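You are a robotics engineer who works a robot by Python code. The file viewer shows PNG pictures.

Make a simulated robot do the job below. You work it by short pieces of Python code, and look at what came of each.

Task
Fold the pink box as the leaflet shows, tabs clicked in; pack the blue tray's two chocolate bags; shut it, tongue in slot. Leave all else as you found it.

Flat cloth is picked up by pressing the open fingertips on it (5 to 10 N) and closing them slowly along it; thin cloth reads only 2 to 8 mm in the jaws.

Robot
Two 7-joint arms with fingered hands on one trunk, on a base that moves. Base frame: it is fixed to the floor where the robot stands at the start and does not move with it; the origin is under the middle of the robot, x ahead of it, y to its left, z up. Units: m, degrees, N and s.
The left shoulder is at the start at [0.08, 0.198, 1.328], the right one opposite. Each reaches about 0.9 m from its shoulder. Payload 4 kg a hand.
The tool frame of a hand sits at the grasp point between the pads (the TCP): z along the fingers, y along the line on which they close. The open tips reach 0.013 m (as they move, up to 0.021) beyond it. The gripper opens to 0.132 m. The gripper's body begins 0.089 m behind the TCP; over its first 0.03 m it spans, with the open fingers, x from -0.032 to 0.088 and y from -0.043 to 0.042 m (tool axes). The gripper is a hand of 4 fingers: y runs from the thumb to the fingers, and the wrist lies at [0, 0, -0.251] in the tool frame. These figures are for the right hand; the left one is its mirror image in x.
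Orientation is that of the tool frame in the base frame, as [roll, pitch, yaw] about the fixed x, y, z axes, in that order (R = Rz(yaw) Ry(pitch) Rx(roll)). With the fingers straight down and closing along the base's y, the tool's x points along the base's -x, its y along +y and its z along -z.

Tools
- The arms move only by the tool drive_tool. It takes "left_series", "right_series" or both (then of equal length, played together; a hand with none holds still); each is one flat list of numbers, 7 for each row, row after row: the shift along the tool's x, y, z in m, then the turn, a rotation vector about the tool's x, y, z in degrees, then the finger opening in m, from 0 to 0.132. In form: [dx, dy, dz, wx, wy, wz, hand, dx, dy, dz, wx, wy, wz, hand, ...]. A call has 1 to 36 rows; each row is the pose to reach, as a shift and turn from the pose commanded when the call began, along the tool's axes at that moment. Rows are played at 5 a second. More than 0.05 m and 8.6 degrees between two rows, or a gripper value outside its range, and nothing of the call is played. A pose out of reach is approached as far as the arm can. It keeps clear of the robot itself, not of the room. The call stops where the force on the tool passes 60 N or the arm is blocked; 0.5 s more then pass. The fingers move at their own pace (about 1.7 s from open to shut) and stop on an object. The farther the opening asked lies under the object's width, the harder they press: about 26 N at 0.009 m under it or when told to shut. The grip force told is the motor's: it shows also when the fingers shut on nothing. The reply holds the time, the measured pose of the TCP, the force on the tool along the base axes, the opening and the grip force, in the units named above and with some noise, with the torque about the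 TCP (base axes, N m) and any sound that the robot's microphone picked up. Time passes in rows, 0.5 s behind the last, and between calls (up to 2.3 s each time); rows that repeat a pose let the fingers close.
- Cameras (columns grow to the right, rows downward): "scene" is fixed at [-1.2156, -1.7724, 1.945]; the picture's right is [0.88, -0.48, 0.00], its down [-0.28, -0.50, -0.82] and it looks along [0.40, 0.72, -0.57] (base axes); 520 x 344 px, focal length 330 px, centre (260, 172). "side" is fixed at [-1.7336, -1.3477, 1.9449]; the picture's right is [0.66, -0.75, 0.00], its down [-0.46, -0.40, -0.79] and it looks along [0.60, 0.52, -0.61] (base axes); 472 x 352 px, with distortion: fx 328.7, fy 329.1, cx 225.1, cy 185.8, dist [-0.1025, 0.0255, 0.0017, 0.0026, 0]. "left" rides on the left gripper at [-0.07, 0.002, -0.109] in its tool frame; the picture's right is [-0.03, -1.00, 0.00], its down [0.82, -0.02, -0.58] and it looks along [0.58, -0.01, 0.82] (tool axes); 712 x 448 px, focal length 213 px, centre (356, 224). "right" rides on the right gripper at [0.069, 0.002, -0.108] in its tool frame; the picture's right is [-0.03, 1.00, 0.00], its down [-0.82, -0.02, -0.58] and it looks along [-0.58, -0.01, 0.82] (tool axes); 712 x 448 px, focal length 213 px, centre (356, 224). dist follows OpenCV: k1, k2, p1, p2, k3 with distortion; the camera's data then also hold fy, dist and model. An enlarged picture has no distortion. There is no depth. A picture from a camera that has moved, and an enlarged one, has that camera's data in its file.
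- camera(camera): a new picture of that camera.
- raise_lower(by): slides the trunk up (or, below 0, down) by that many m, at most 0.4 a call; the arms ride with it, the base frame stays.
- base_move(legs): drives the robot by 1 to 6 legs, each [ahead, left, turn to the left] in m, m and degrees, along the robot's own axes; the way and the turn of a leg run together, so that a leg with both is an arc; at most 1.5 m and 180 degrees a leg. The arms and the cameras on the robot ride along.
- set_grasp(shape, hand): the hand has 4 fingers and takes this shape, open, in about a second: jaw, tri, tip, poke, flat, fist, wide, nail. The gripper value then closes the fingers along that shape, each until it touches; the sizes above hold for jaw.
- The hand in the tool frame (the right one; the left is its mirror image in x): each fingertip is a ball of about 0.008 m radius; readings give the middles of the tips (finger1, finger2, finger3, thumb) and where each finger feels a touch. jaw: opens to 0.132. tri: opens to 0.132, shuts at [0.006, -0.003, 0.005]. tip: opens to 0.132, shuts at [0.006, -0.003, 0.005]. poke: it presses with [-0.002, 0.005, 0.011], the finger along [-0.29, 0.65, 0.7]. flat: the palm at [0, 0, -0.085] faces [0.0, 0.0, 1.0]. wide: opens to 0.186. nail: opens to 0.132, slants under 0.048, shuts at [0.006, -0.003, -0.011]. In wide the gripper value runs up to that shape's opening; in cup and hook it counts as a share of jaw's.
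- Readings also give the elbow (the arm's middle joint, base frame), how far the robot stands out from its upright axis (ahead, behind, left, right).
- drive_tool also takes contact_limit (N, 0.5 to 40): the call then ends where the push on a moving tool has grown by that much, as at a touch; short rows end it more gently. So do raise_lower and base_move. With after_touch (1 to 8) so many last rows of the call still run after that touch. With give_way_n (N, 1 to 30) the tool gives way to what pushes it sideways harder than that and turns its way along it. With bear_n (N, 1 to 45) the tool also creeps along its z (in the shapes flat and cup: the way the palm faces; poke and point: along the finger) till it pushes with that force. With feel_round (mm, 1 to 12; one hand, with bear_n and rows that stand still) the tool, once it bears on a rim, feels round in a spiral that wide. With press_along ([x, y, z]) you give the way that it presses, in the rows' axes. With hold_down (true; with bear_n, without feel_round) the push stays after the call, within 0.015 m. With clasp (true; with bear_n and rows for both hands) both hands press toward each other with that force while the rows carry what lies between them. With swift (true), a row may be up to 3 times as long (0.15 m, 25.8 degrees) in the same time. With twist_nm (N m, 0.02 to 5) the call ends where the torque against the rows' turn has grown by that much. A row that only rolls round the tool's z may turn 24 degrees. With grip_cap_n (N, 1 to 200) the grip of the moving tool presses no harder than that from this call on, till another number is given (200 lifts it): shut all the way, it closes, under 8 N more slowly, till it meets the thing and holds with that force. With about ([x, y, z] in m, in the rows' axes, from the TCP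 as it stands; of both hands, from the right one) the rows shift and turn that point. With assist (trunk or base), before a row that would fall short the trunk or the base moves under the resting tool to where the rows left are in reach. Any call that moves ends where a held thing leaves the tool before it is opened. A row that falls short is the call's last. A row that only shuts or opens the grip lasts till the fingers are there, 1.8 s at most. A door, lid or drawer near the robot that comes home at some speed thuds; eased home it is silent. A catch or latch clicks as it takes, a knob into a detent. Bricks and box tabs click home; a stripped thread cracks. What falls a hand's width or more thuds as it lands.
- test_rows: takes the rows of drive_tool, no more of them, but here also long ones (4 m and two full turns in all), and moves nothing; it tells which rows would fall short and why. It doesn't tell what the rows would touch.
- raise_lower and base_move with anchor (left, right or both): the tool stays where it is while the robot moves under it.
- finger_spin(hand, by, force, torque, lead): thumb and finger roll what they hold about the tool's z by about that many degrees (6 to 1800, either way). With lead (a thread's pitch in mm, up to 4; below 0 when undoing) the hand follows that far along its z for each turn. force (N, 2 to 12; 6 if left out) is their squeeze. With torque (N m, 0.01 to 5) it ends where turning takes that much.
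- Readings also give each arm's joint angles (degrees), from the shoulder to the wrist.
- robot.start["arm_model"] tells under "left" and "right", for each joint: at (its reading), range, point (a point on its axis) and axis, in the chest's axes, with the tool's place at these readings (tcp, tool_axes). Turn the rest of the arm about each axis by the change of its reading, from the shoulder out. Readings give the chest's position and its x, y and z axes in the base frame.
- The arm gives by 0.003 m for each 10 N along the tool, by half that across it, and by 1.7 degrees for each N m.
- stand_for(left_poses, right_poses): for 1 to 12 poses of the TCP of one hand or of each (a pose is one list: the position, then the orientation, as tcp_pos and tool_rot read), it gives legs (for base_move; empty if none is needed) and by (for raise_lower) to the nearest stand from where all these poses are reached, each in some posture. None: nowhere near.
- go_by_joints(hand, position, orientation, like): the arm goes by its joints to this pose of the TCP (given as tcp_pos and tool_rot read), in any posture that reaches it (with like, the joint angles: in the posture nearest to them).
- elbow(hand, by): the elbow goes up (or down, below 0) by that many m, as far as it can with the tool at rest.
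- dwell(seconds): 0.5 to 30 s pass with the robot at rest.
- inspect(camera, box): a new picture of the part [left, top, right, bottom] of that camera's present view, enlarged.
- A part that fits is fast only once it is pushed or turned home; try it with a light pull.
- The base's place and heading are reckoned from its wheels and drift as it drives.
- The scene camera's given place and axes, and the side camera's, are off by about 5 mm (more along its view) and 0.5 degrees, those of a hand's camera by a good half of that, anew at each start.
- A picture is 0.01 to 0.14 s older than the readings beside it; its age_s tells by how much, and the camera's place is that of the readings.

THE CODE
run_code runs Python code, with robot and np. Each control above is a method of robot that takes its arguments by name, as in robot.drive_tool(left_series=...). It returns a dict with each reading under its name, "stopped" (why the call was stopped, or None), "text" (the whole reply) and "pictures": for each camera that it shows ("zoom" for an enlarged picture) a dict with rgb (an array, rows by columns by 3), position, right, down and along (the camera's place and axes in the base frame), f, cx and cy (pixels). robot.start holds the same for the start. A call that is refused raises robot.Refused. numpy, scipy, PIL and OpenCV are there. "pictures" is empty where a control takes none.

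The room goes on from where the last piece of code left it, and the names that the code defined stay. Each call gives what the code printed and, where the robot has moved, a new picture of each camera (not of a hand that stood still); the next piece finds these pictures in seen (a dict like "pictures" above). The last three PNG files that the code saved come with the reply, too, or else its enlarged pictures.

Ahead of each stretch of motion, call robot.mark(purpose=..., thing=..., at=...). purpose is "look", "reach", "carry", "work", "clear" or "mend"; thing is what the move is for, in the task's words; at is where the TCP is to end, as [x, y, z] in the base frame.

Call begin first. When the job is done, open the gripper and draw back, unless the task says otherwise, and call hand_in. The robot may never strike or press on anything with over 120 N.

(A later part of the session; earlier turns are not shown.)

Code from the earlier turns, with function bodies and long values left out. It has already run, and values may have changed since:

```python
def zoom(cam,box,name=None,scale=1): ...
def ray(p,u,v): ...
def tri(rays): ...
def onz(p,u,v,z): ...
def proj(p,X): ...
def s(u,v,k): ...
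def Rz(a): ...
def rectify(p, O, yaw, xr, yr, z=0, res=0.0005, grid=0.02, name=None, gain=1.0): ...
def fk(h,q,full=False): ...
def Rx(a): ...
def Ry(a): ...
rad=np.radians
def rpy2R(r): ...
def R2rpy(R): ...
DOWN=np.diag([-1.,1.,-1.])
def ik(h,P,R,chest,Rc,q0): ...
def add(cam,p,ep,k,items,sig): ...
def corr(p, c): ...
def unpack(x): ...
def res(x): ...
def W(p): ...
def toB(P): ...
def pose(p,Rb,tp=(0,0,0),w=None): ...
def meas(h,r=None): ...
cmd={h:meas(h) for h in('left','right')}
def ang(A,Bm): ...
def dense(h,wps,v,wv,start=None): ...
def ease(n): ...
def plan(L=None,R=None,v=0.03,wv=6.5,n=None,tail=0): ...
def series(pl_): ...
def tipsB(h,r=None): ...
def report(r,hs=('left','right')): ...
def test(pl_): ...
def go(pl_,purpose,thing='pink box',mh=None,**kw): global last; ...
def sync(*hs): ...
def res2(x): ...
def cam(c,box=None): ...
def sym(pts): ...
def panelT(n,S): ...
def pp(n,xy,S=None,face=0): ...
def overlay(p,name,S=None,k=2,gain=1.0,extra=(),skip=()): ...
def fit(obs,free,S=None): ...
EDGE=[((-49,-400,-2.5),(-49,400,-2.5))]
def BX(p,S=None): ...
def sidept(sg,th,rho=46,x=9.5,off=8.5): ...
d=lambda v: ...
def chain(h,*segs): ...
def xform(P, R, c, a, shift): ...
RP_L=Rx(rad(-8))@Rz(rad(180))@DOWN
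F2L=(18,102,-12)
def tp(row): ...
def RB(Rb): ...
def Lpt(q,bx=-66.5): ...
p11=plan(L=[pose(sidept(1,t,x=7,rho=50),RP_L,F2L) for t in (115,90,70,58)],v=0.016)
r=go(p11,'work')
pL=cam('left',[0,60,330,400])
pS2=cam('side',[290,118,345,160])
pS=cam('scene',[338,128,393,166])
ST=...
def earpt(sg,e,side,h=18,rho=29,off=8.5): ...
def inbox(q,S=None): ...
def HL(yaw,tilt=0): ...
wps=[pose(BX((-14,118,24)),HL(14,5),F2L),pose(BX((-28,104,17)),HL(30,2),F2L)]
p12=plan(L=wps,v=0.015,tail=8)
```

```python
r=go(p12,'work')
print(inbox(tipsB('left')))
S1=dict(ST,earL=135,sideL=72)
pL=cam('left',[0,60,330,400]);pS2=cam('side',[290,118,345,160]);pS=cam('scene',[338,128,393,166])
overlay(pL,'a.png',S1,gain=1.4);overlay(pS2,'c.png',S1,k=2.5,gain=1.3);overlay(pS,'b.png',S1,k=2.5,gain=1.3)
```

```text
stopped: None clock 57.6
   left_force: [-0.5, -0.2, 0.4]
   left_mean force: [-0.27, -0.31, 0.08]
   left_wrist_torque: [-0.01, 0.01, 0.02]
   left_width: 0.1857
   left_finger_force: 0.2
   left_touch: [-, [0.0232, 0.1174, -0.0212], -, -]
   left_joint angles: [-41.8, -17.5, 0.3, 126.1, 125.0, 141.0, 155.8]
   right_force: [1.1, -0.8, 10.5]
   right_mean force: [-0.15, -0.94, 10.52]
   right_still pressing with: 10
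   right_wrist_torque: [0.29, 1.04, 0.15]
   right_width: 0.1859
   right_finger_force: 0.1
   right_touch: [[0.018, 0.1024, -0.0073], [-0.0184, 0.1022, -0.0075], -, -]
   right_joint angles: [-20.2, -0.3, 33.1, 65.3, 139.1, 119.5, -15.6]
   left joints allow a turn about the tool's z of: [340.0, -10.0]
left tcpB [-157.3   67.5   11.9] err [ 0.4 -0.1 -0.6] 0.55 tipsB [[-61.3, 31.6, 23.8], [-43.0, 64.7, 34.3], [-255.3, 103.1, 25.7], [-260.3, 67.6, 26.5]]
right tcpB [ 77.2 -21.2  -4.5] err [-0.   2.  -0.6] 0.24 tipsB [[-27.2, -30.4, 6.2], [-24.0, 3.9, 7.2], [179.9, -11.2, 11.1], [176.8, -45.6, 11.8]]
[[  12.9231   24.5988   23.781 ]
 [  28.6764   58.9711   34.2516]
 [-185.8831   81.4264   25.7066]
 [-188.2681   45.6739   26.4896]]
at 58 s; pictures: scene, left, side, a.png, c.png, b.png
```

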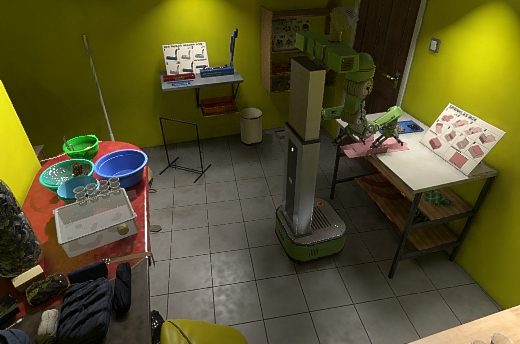

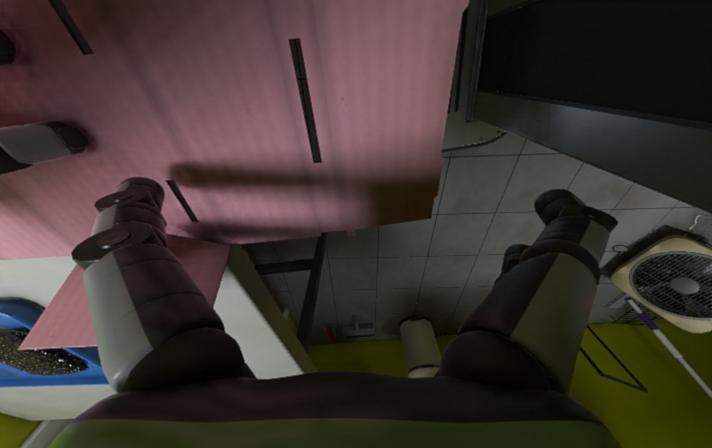

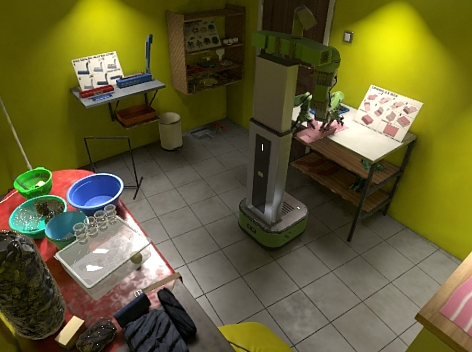

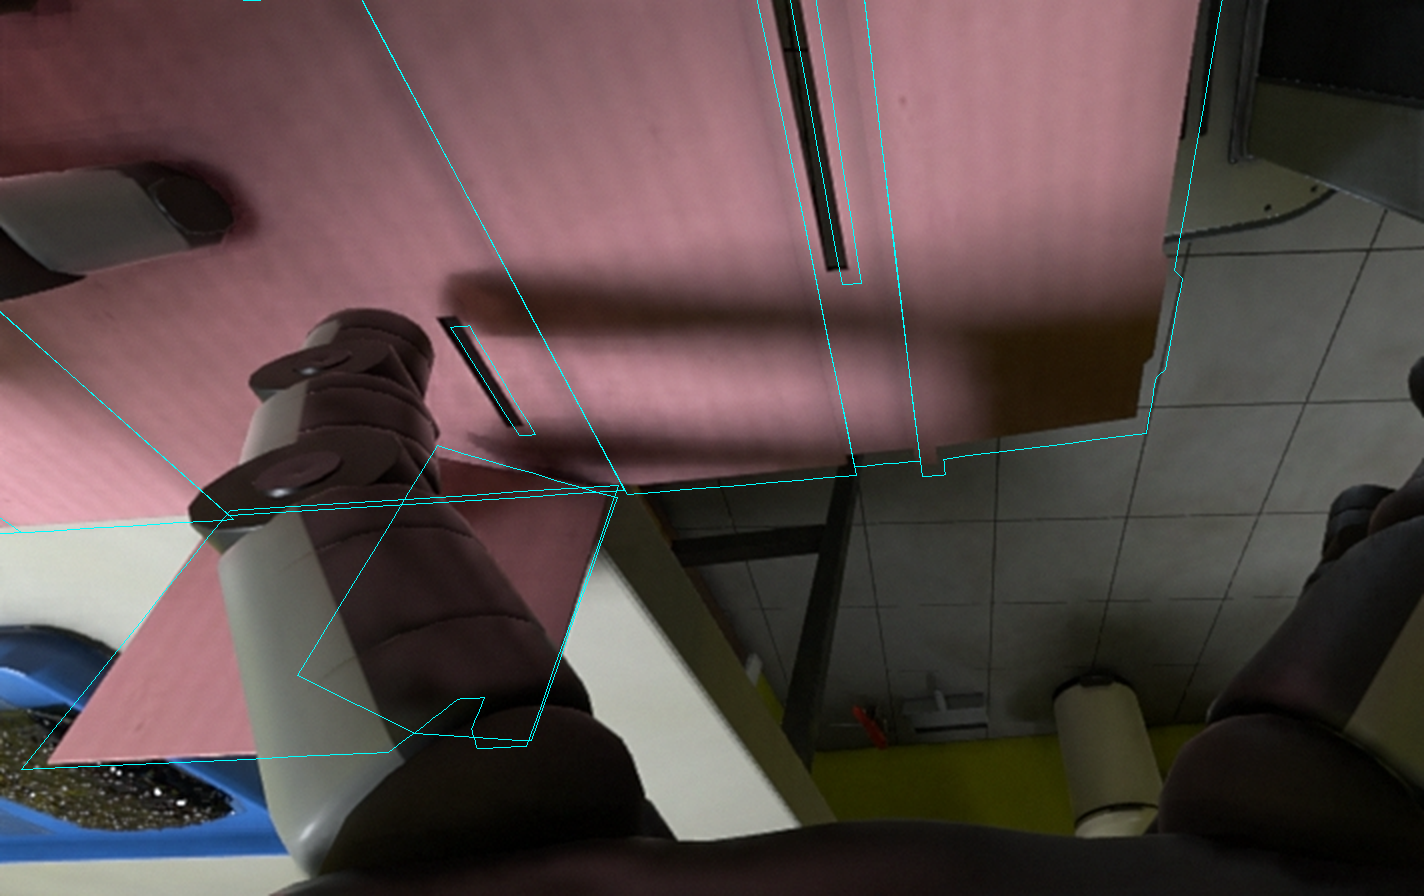

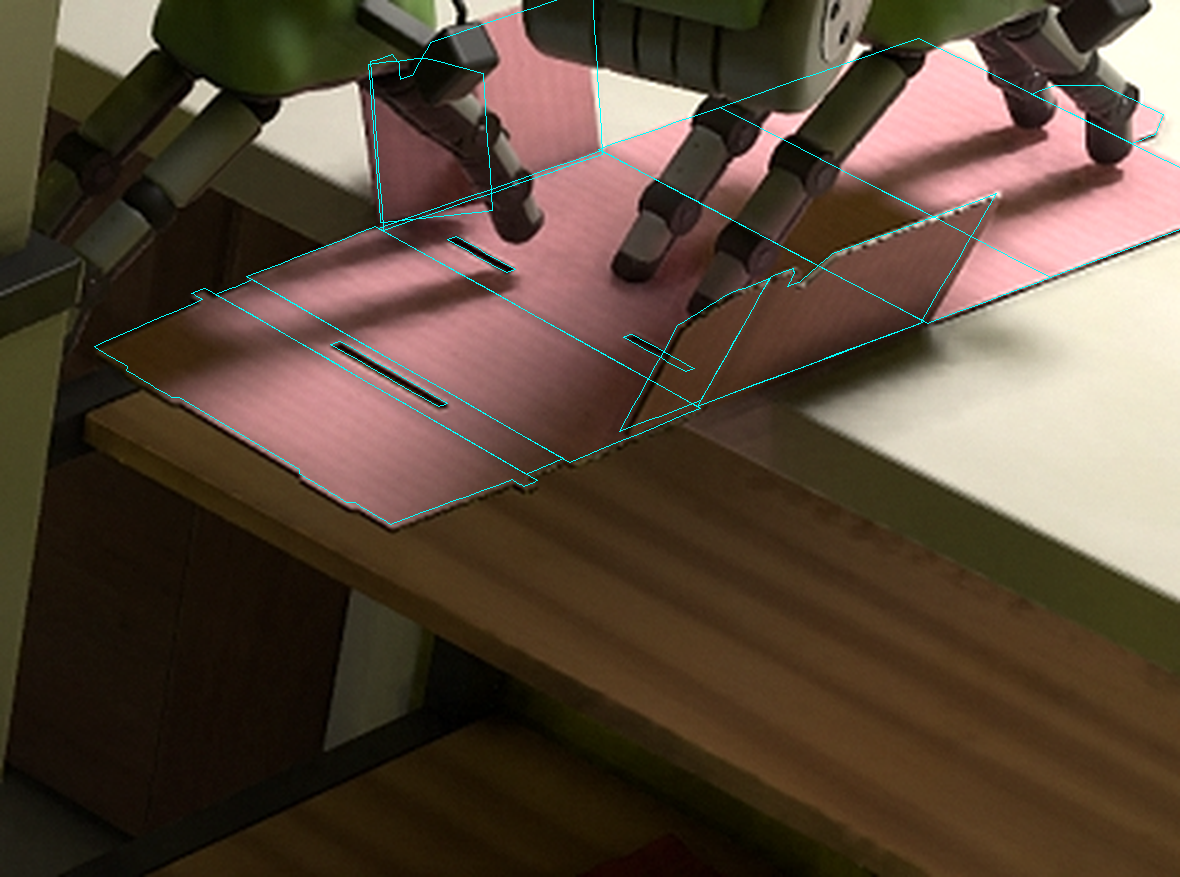

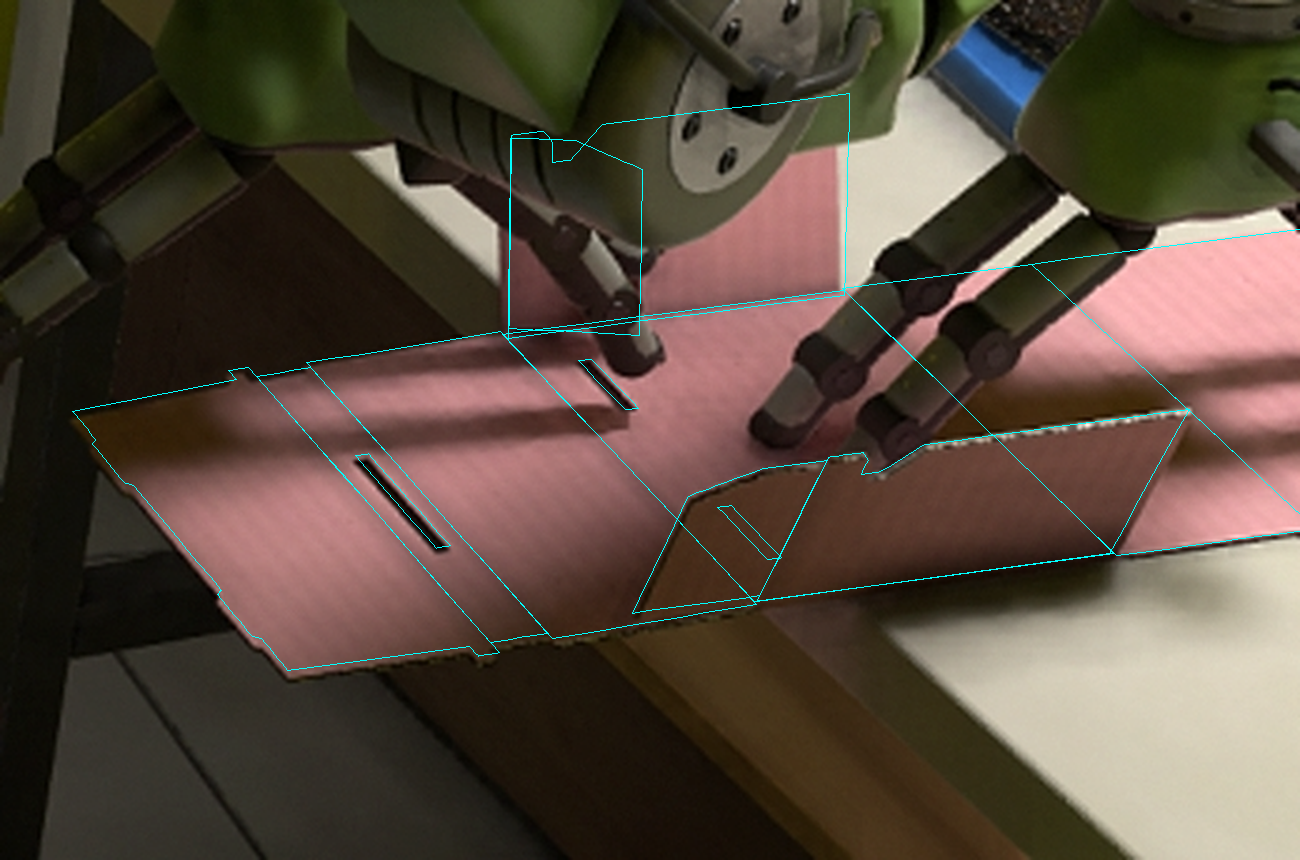

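```python
p13=plan(L=[pose(BX((-5,53,26)),HL(80),F2L),pose(BX((-34,62,34)),HL(68),F2L)],v=0.016)
r=go(p13,'work')
print(inbox(tipsB('left')))
S1=dict(ST,earL=75,sideL=75)
pL=cam('left',[0,60,330,400]);pS2=cam('side',[290,118,345,160]);pS=cam('scene',[338,128,393,166])
overlay(pL,'a.png',S1,gain=1.4);overlay(pS2,'c.png',S1,k=2.5,gain=1.3);overlay(pS,'b.png',S1,k=2.5,gain=1.3)
```

```text
stopped: None clock 59.3
   left_force: [-0.5, 0.3, 0.5]
   left_wrist_torque: [-0.01, -0.05, -0.03]
   left_width: 0.1857
   left_finger_force: 0.0
   left_touch: [-, [0.023, 0.1145, -0.0152], -, -]
   left_joint angles: [-42.7, -28.3, 0.3, 135.2, 127.9, 137.2, 143.5]
   right_force: [-0.4, -0.5, 10.2]
   right_still pressing with: 10
   right_wrist_torque: [0.19, 1.04, 0.03]
   right_width: 0.1858
   right_finger_force: 0.1
   right_touch: [[0.0178, 0.1029, -0.0076], [-0.0178, 0.1037, -0.0067], -, -]
   right_joint angles: [-20.2, -0.3, 33.1, 65.3, 139.0, 119.5, -15.5]
   left joints allow a turn about the tool's z of: [320.0, -30.0]
left tcpB [-203.8  102.3   21.7] err [ 0.9  0.9 -0.3] 0.17 tipsB [[-121.6, 41.2, 33.9], [-101.4, 72.0, 36.5], [-287.9, 164.0, 35.2], [-302.7, 131.4, 36.2]]
right tcpB [ 77.1 -21.1  -4.4] err [-0.1  2.1 -0.5] 0.3 tipsB [[-26.1, -32.0, 6.1], [-24.7, 4.0, 6.5], [179.8, -11.1, 11.1], [176.6, -45.5, 12.0]]
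[[ -47.9027   29.6779   33.8845]
 [ -30.0527   61.927    36.5406]
 [-222.958   139.7275   35.2028]
 [-235.2223  106.0666   36.2381]]
at 60 s; pictures: scene, left, side, a.png, c.png, b.png
```

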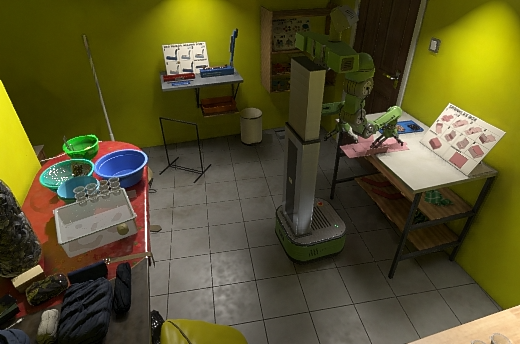

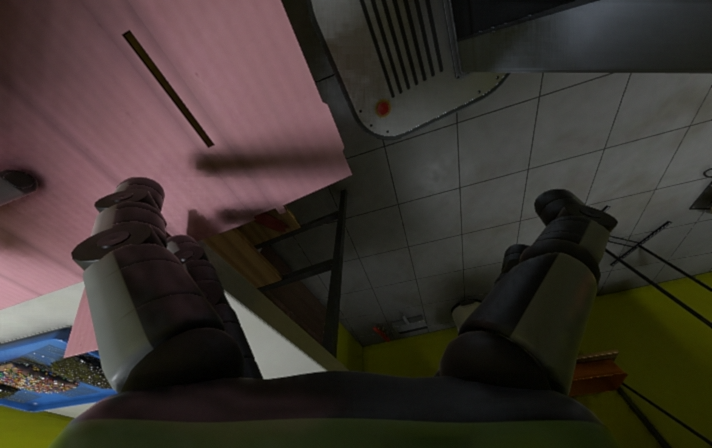

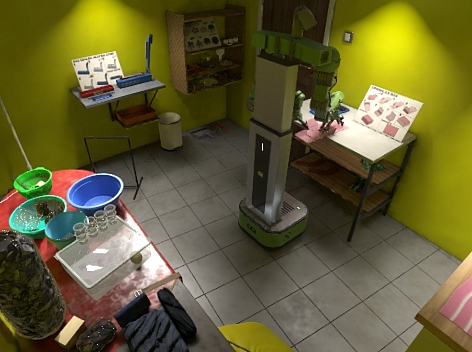

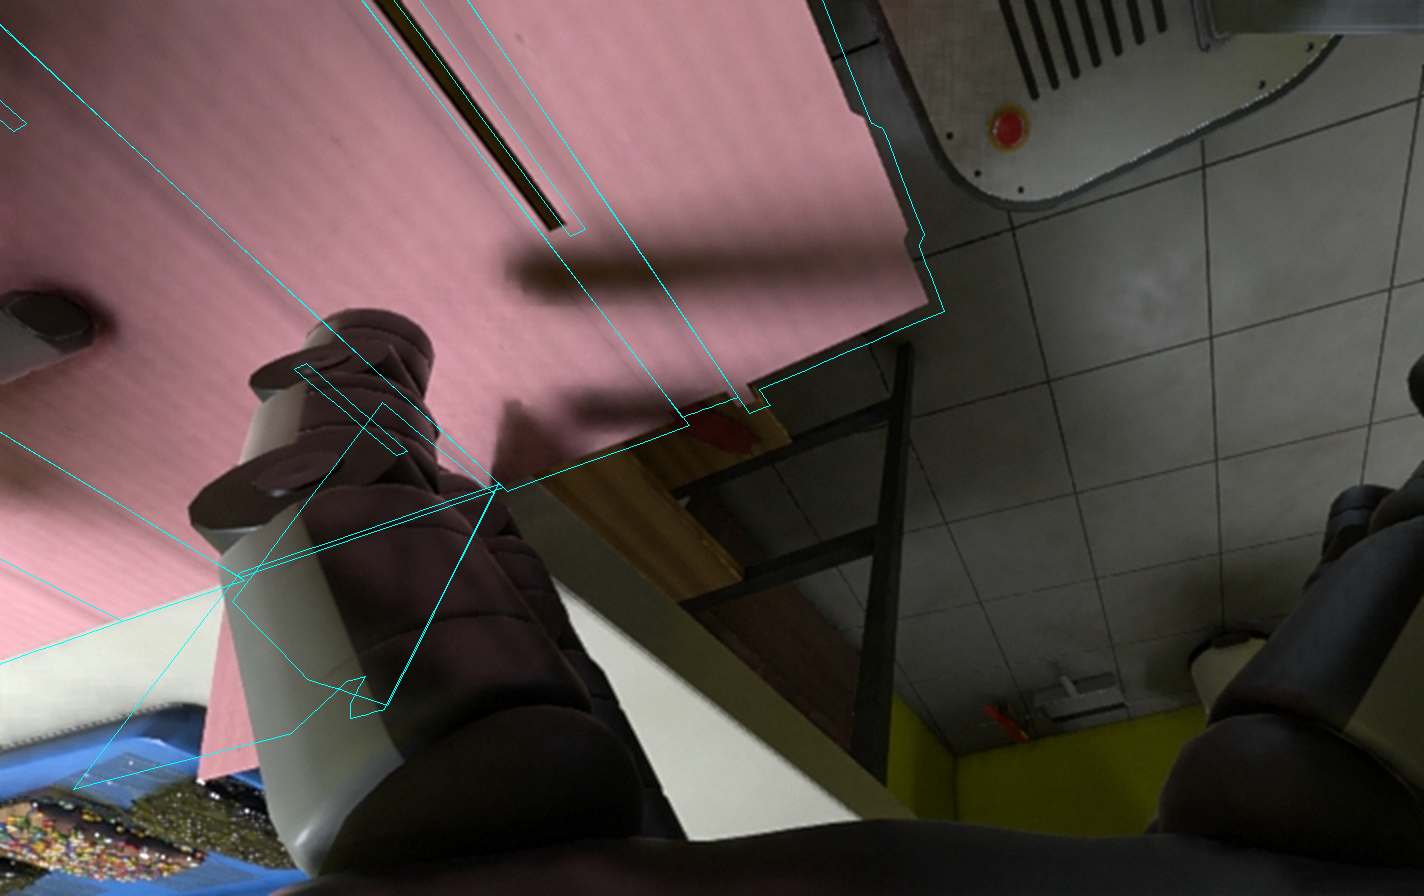

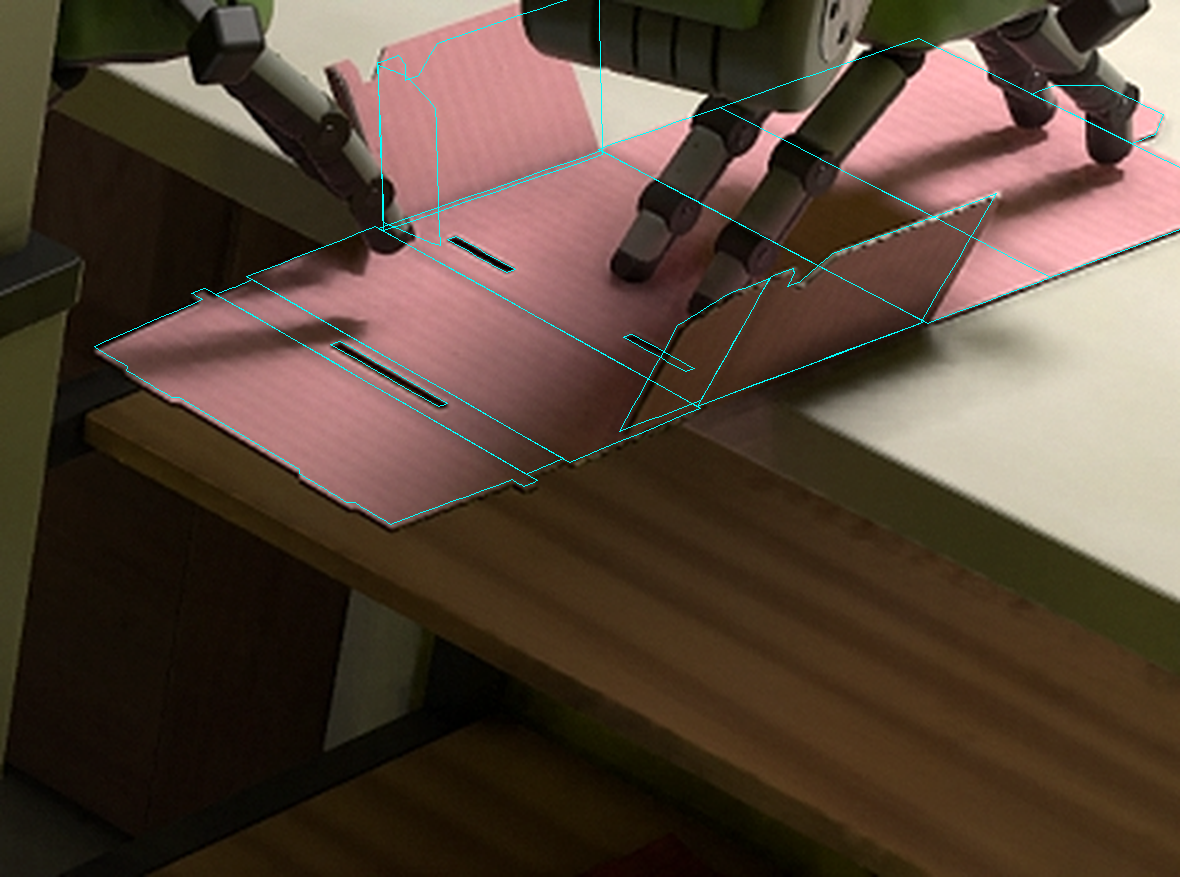

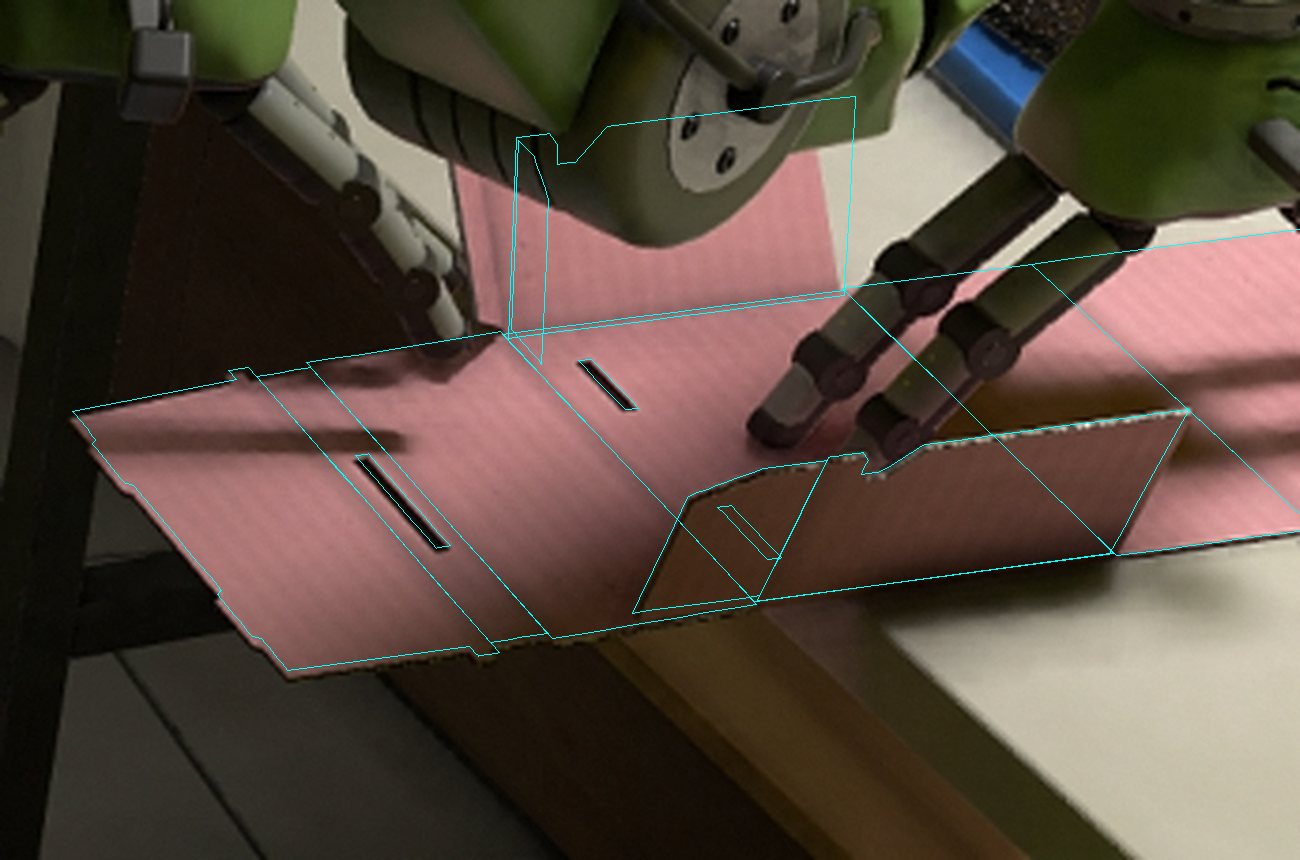

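```python
S1=fit([(pS2,2.5,'sideL',(31,140.8),385,48),(pL,2,'sideL',(112.5,140.8),198,780),(pS2,2.5,'sideL',(1.5,140.8),333,66)],['sideL'])
p14=plan(L=[pose(BX((-48,78,28)),HL(58),F2L),pose(BX((-56,104,30)),HL(42),F2L)],v=0.016)
r=go(p14,'clear')
print(inbox(tipsB('left')))
S1=dict(ST,earL=55,sideL=65)
pL=cam('left',[0,60,330,400]);pS2=cam('side',[290,118,345,160]);pS=cam('scene',[338,128,393,166])
overlay(pL,'a.png',S1,gain=1.4);overlay(pS2,'c.png',S1,k=2.5,gain=1.3);overlay(pS,'b.png',S1,k=2.5,gain=1.3)
```

```text
{'sideL': 53.2} res px [ 2.4 -0.9  0.9  1.3 -0.6 -0.2]
stopped: None clock 61.6
   left_force: [-0.1, 0.8, -0.6]
   left_wrist_torque: [-0.02, 0.02, 0.03]
   left_width: 0.1857
   left_finger_force: 0.0
   left_joint angles: [-15.3, -36.3, 0.8, 138.2, 133.3, 129.0, 95.7]
   right_force: [1.6, -0.4, 8.9]
   right_still pressing with: 10
   right_wrist_torque: [0.26, 0.89, 0.12]
   right_width: 0.1861
   right_finger_force: 0.0
   right_touch: [[0.018, 0.1029, -0.0078], [-0.0185, 0.1035, -0.0069], -, -]
   right_joint angles: [-20.2, -0.3, 33.1, 65.3, 139.1, 119.3, -15.5]
   left joints allow a turn about the tool's z of: [270.0, -70.0]
left tcpB [-201.7  185.2   18.8] err [-1.  -0.4  0.8] 0.22 tipsB [[-154.4, 94.3, 30.8], [-126.1, 118.1, 27.2], [-250.4, 277.4, 32.5], [-277.9, 254.5, 33.5]]
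right tcpB [ 77.5 -21.   -4.6] err [ 0.2  2.2 -0.7] 0.24 tipsB [[-26.7, -31.9, 6.0], [-24.3, 4.1, 6.1], [180.2, -11.0, 11.1], [177.0, -45.4, 11.9]]
[[ -84.6213   80.1373   30.8085]
 [ -58.2061  105.956    27.1781]
 [-194.0226  255.5954   32.4822]
 [-219.7569  230.6712   33.5151]]
at 62 s; pictures: scene, left, side, a.png, c.png, b.png
```

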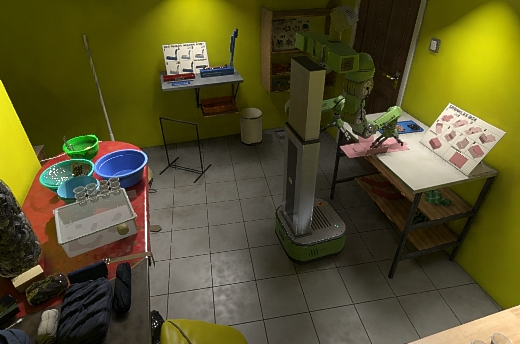

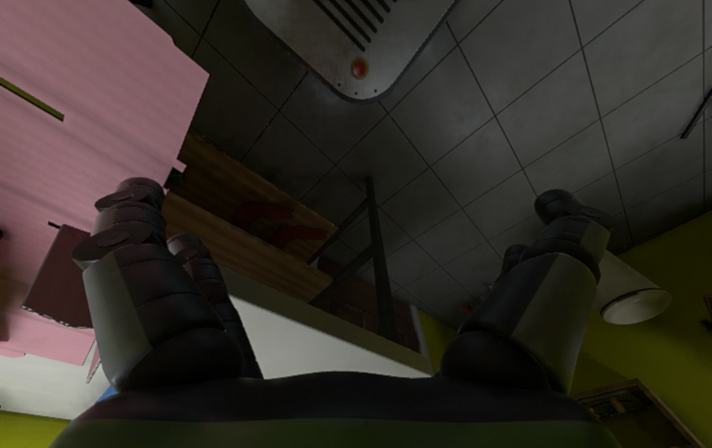

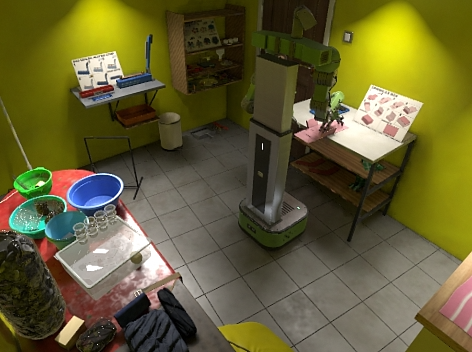

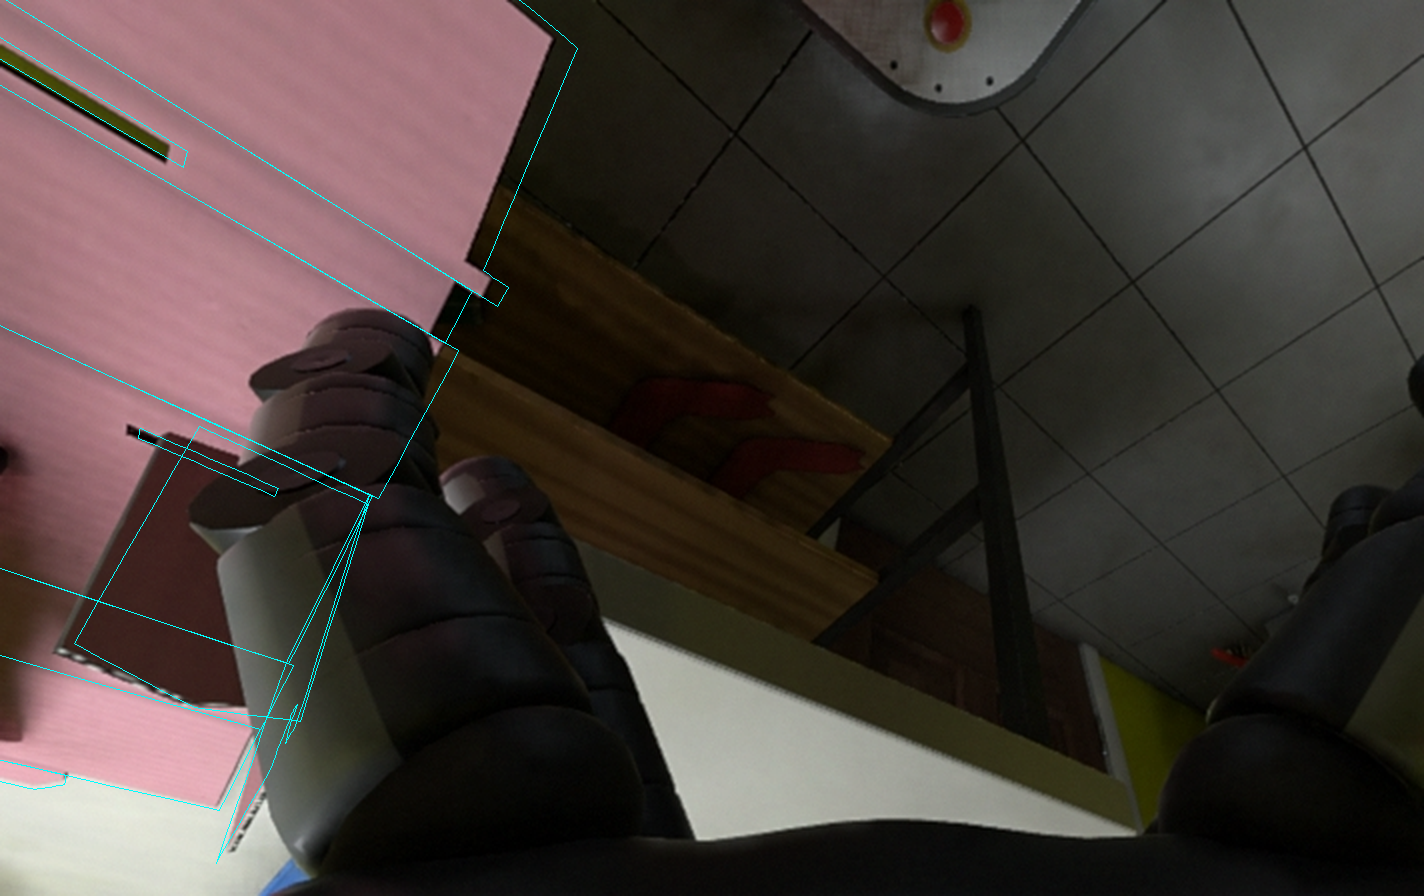

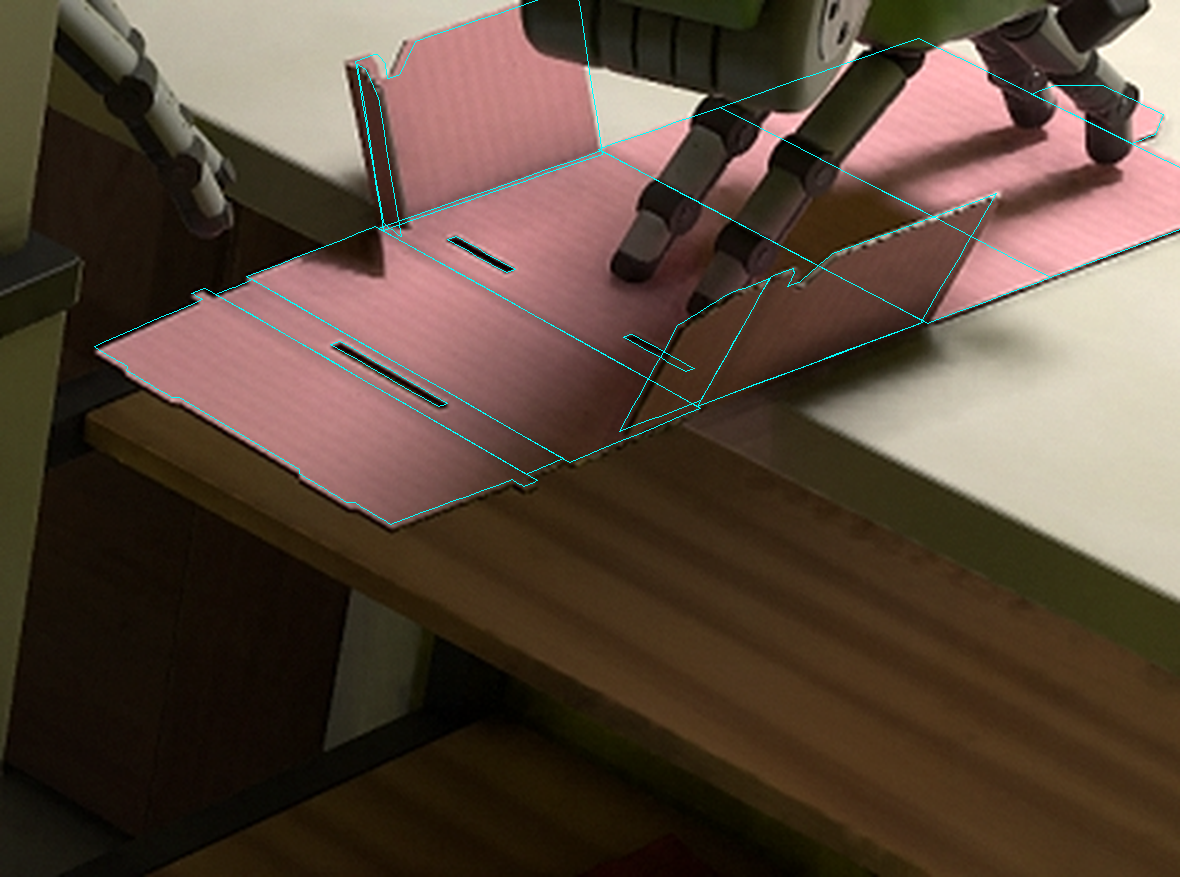

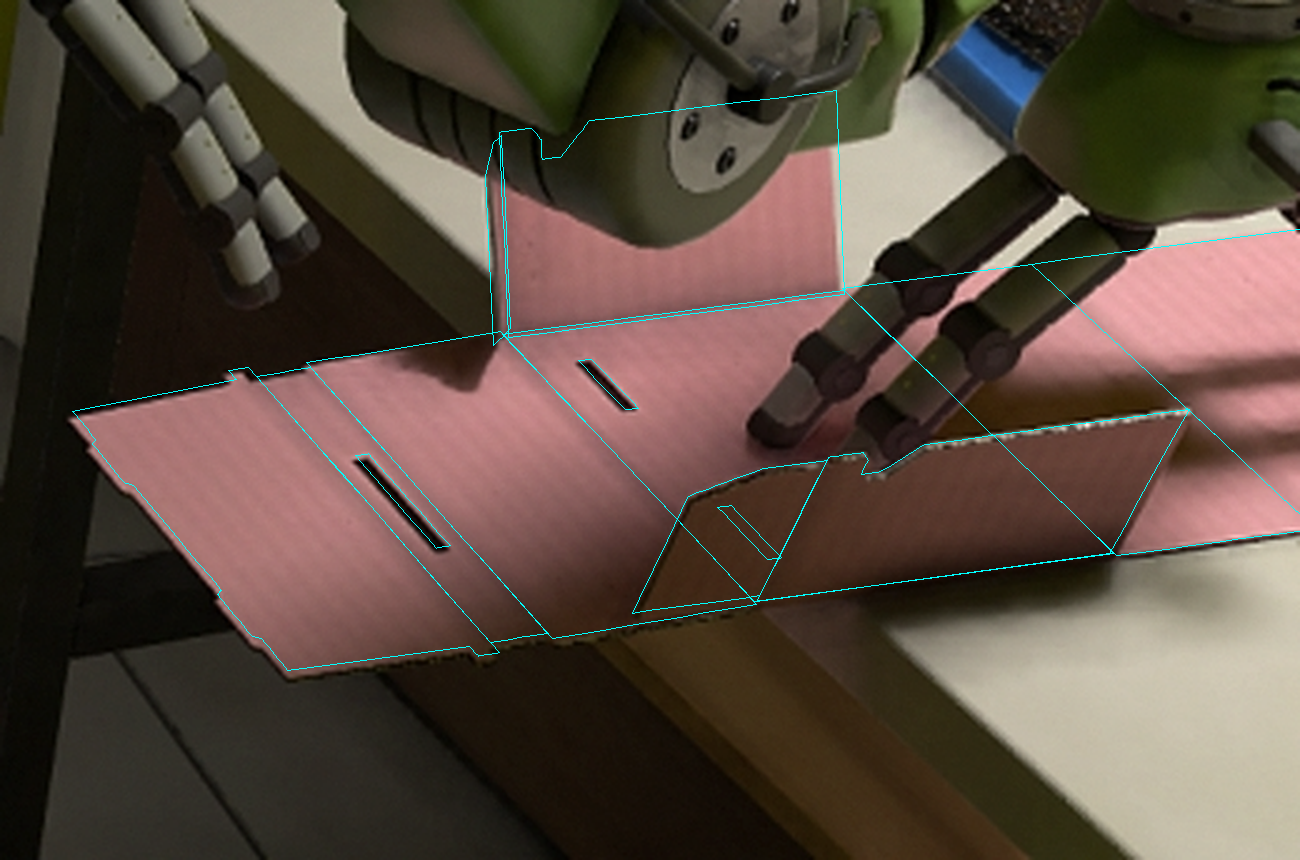

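```python
def fork(x,y,z,yaw,sg=1):
    return pose(BX((x,sg*y,z)),HL(yaw),F2L)
inn=[fork(-22,116,30,58),fork(-4,108,30,66),fork(6,97,30,72),fork(13,90,30,76)]
out=[fork(2,93,30,76),fork(-14,99,31,72),fork(-32,112,36,62)]
p15=chain('left',(inn,dict(v=0.013,tail=2)),(out,dict(v=0.014)))
t=robot.test_rows(**series(p15));print(t['text'][:60])
r=go(p15,'mend')
print(inbox(tipsB('left')))
S1=dict(ST,earL=75,sideL=75)
pL=cam('left',[0,60,330,400]);pS2=cam('side',[290,118,345,160]);pS=cam('scene',[338,128,393,166])
overlay(pL,'a.png',S1,gain=1.4);overlay(pS2,'c.png',S1,k=2.5,gain=1.3);overlay(pS,'b.png',S1,k=2.5,gain=1.3)
```

```text
every row is in reach
left fingertips at the last pose, as n
stopped: None clock 65.9
   left_force: [-0.8, 0.0, -0.1]
   left_wrist_torque: [0.0, 0.0, -0.01]
   left_width: 0.1859
   left_finger_force: 0.1
   left_joint angles: [-23.8, -33.9, 1.5, 137.7, 130.5, 133.1, 121.5]
   right_force: [0.7, -0.5, 10.8]
   right_still pressing with: 10
   right_wrist_torque: [0.24, 1.04, 0.0]
   right_width: 0.1861
   right_finger_force: 0.1
   right_touch: [[0.0182, 0.1025, -0.0074], [-0.0177, 0.1026, -0.0069], -, -]
   right_joint angles: [-20.1, -0.3, 33.1, 65.4, 139.1, 119.4, -15.4]
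   left joints allow a turn about the tool's z of: [300.0, -50.0]
left tcpB [-194.6  161.7   22.7] err [ 0.8  0.4 -1.3] 0.4 tipsB [[-117.3, 91.6, 35.2], [-100.7, 124.5, 31.5], [-272.0, 231.7, 36.1], [-290.1, 200.7, 37.0]]
right tcpB [ 77.2 -21.5  -4.6] err [-0.1  1.7 -0.7] 0.36 tipsB [[-27.0, -32.1, 6.2], [-24.5, 3.9, 6.3], [179.9, -11.9, 11.0], [176.6, -46.3, 11.7]]
[[ -47.4671   80.2675   35.1669]
 [ -33.3614  114.2494   31.5225]
 [-212.1928  208.4004   36.1168]
 [-227.8563  176.175    36.9669]]
at 66 s; pictures: scene, left, side, a.png, c.png, b.png
```

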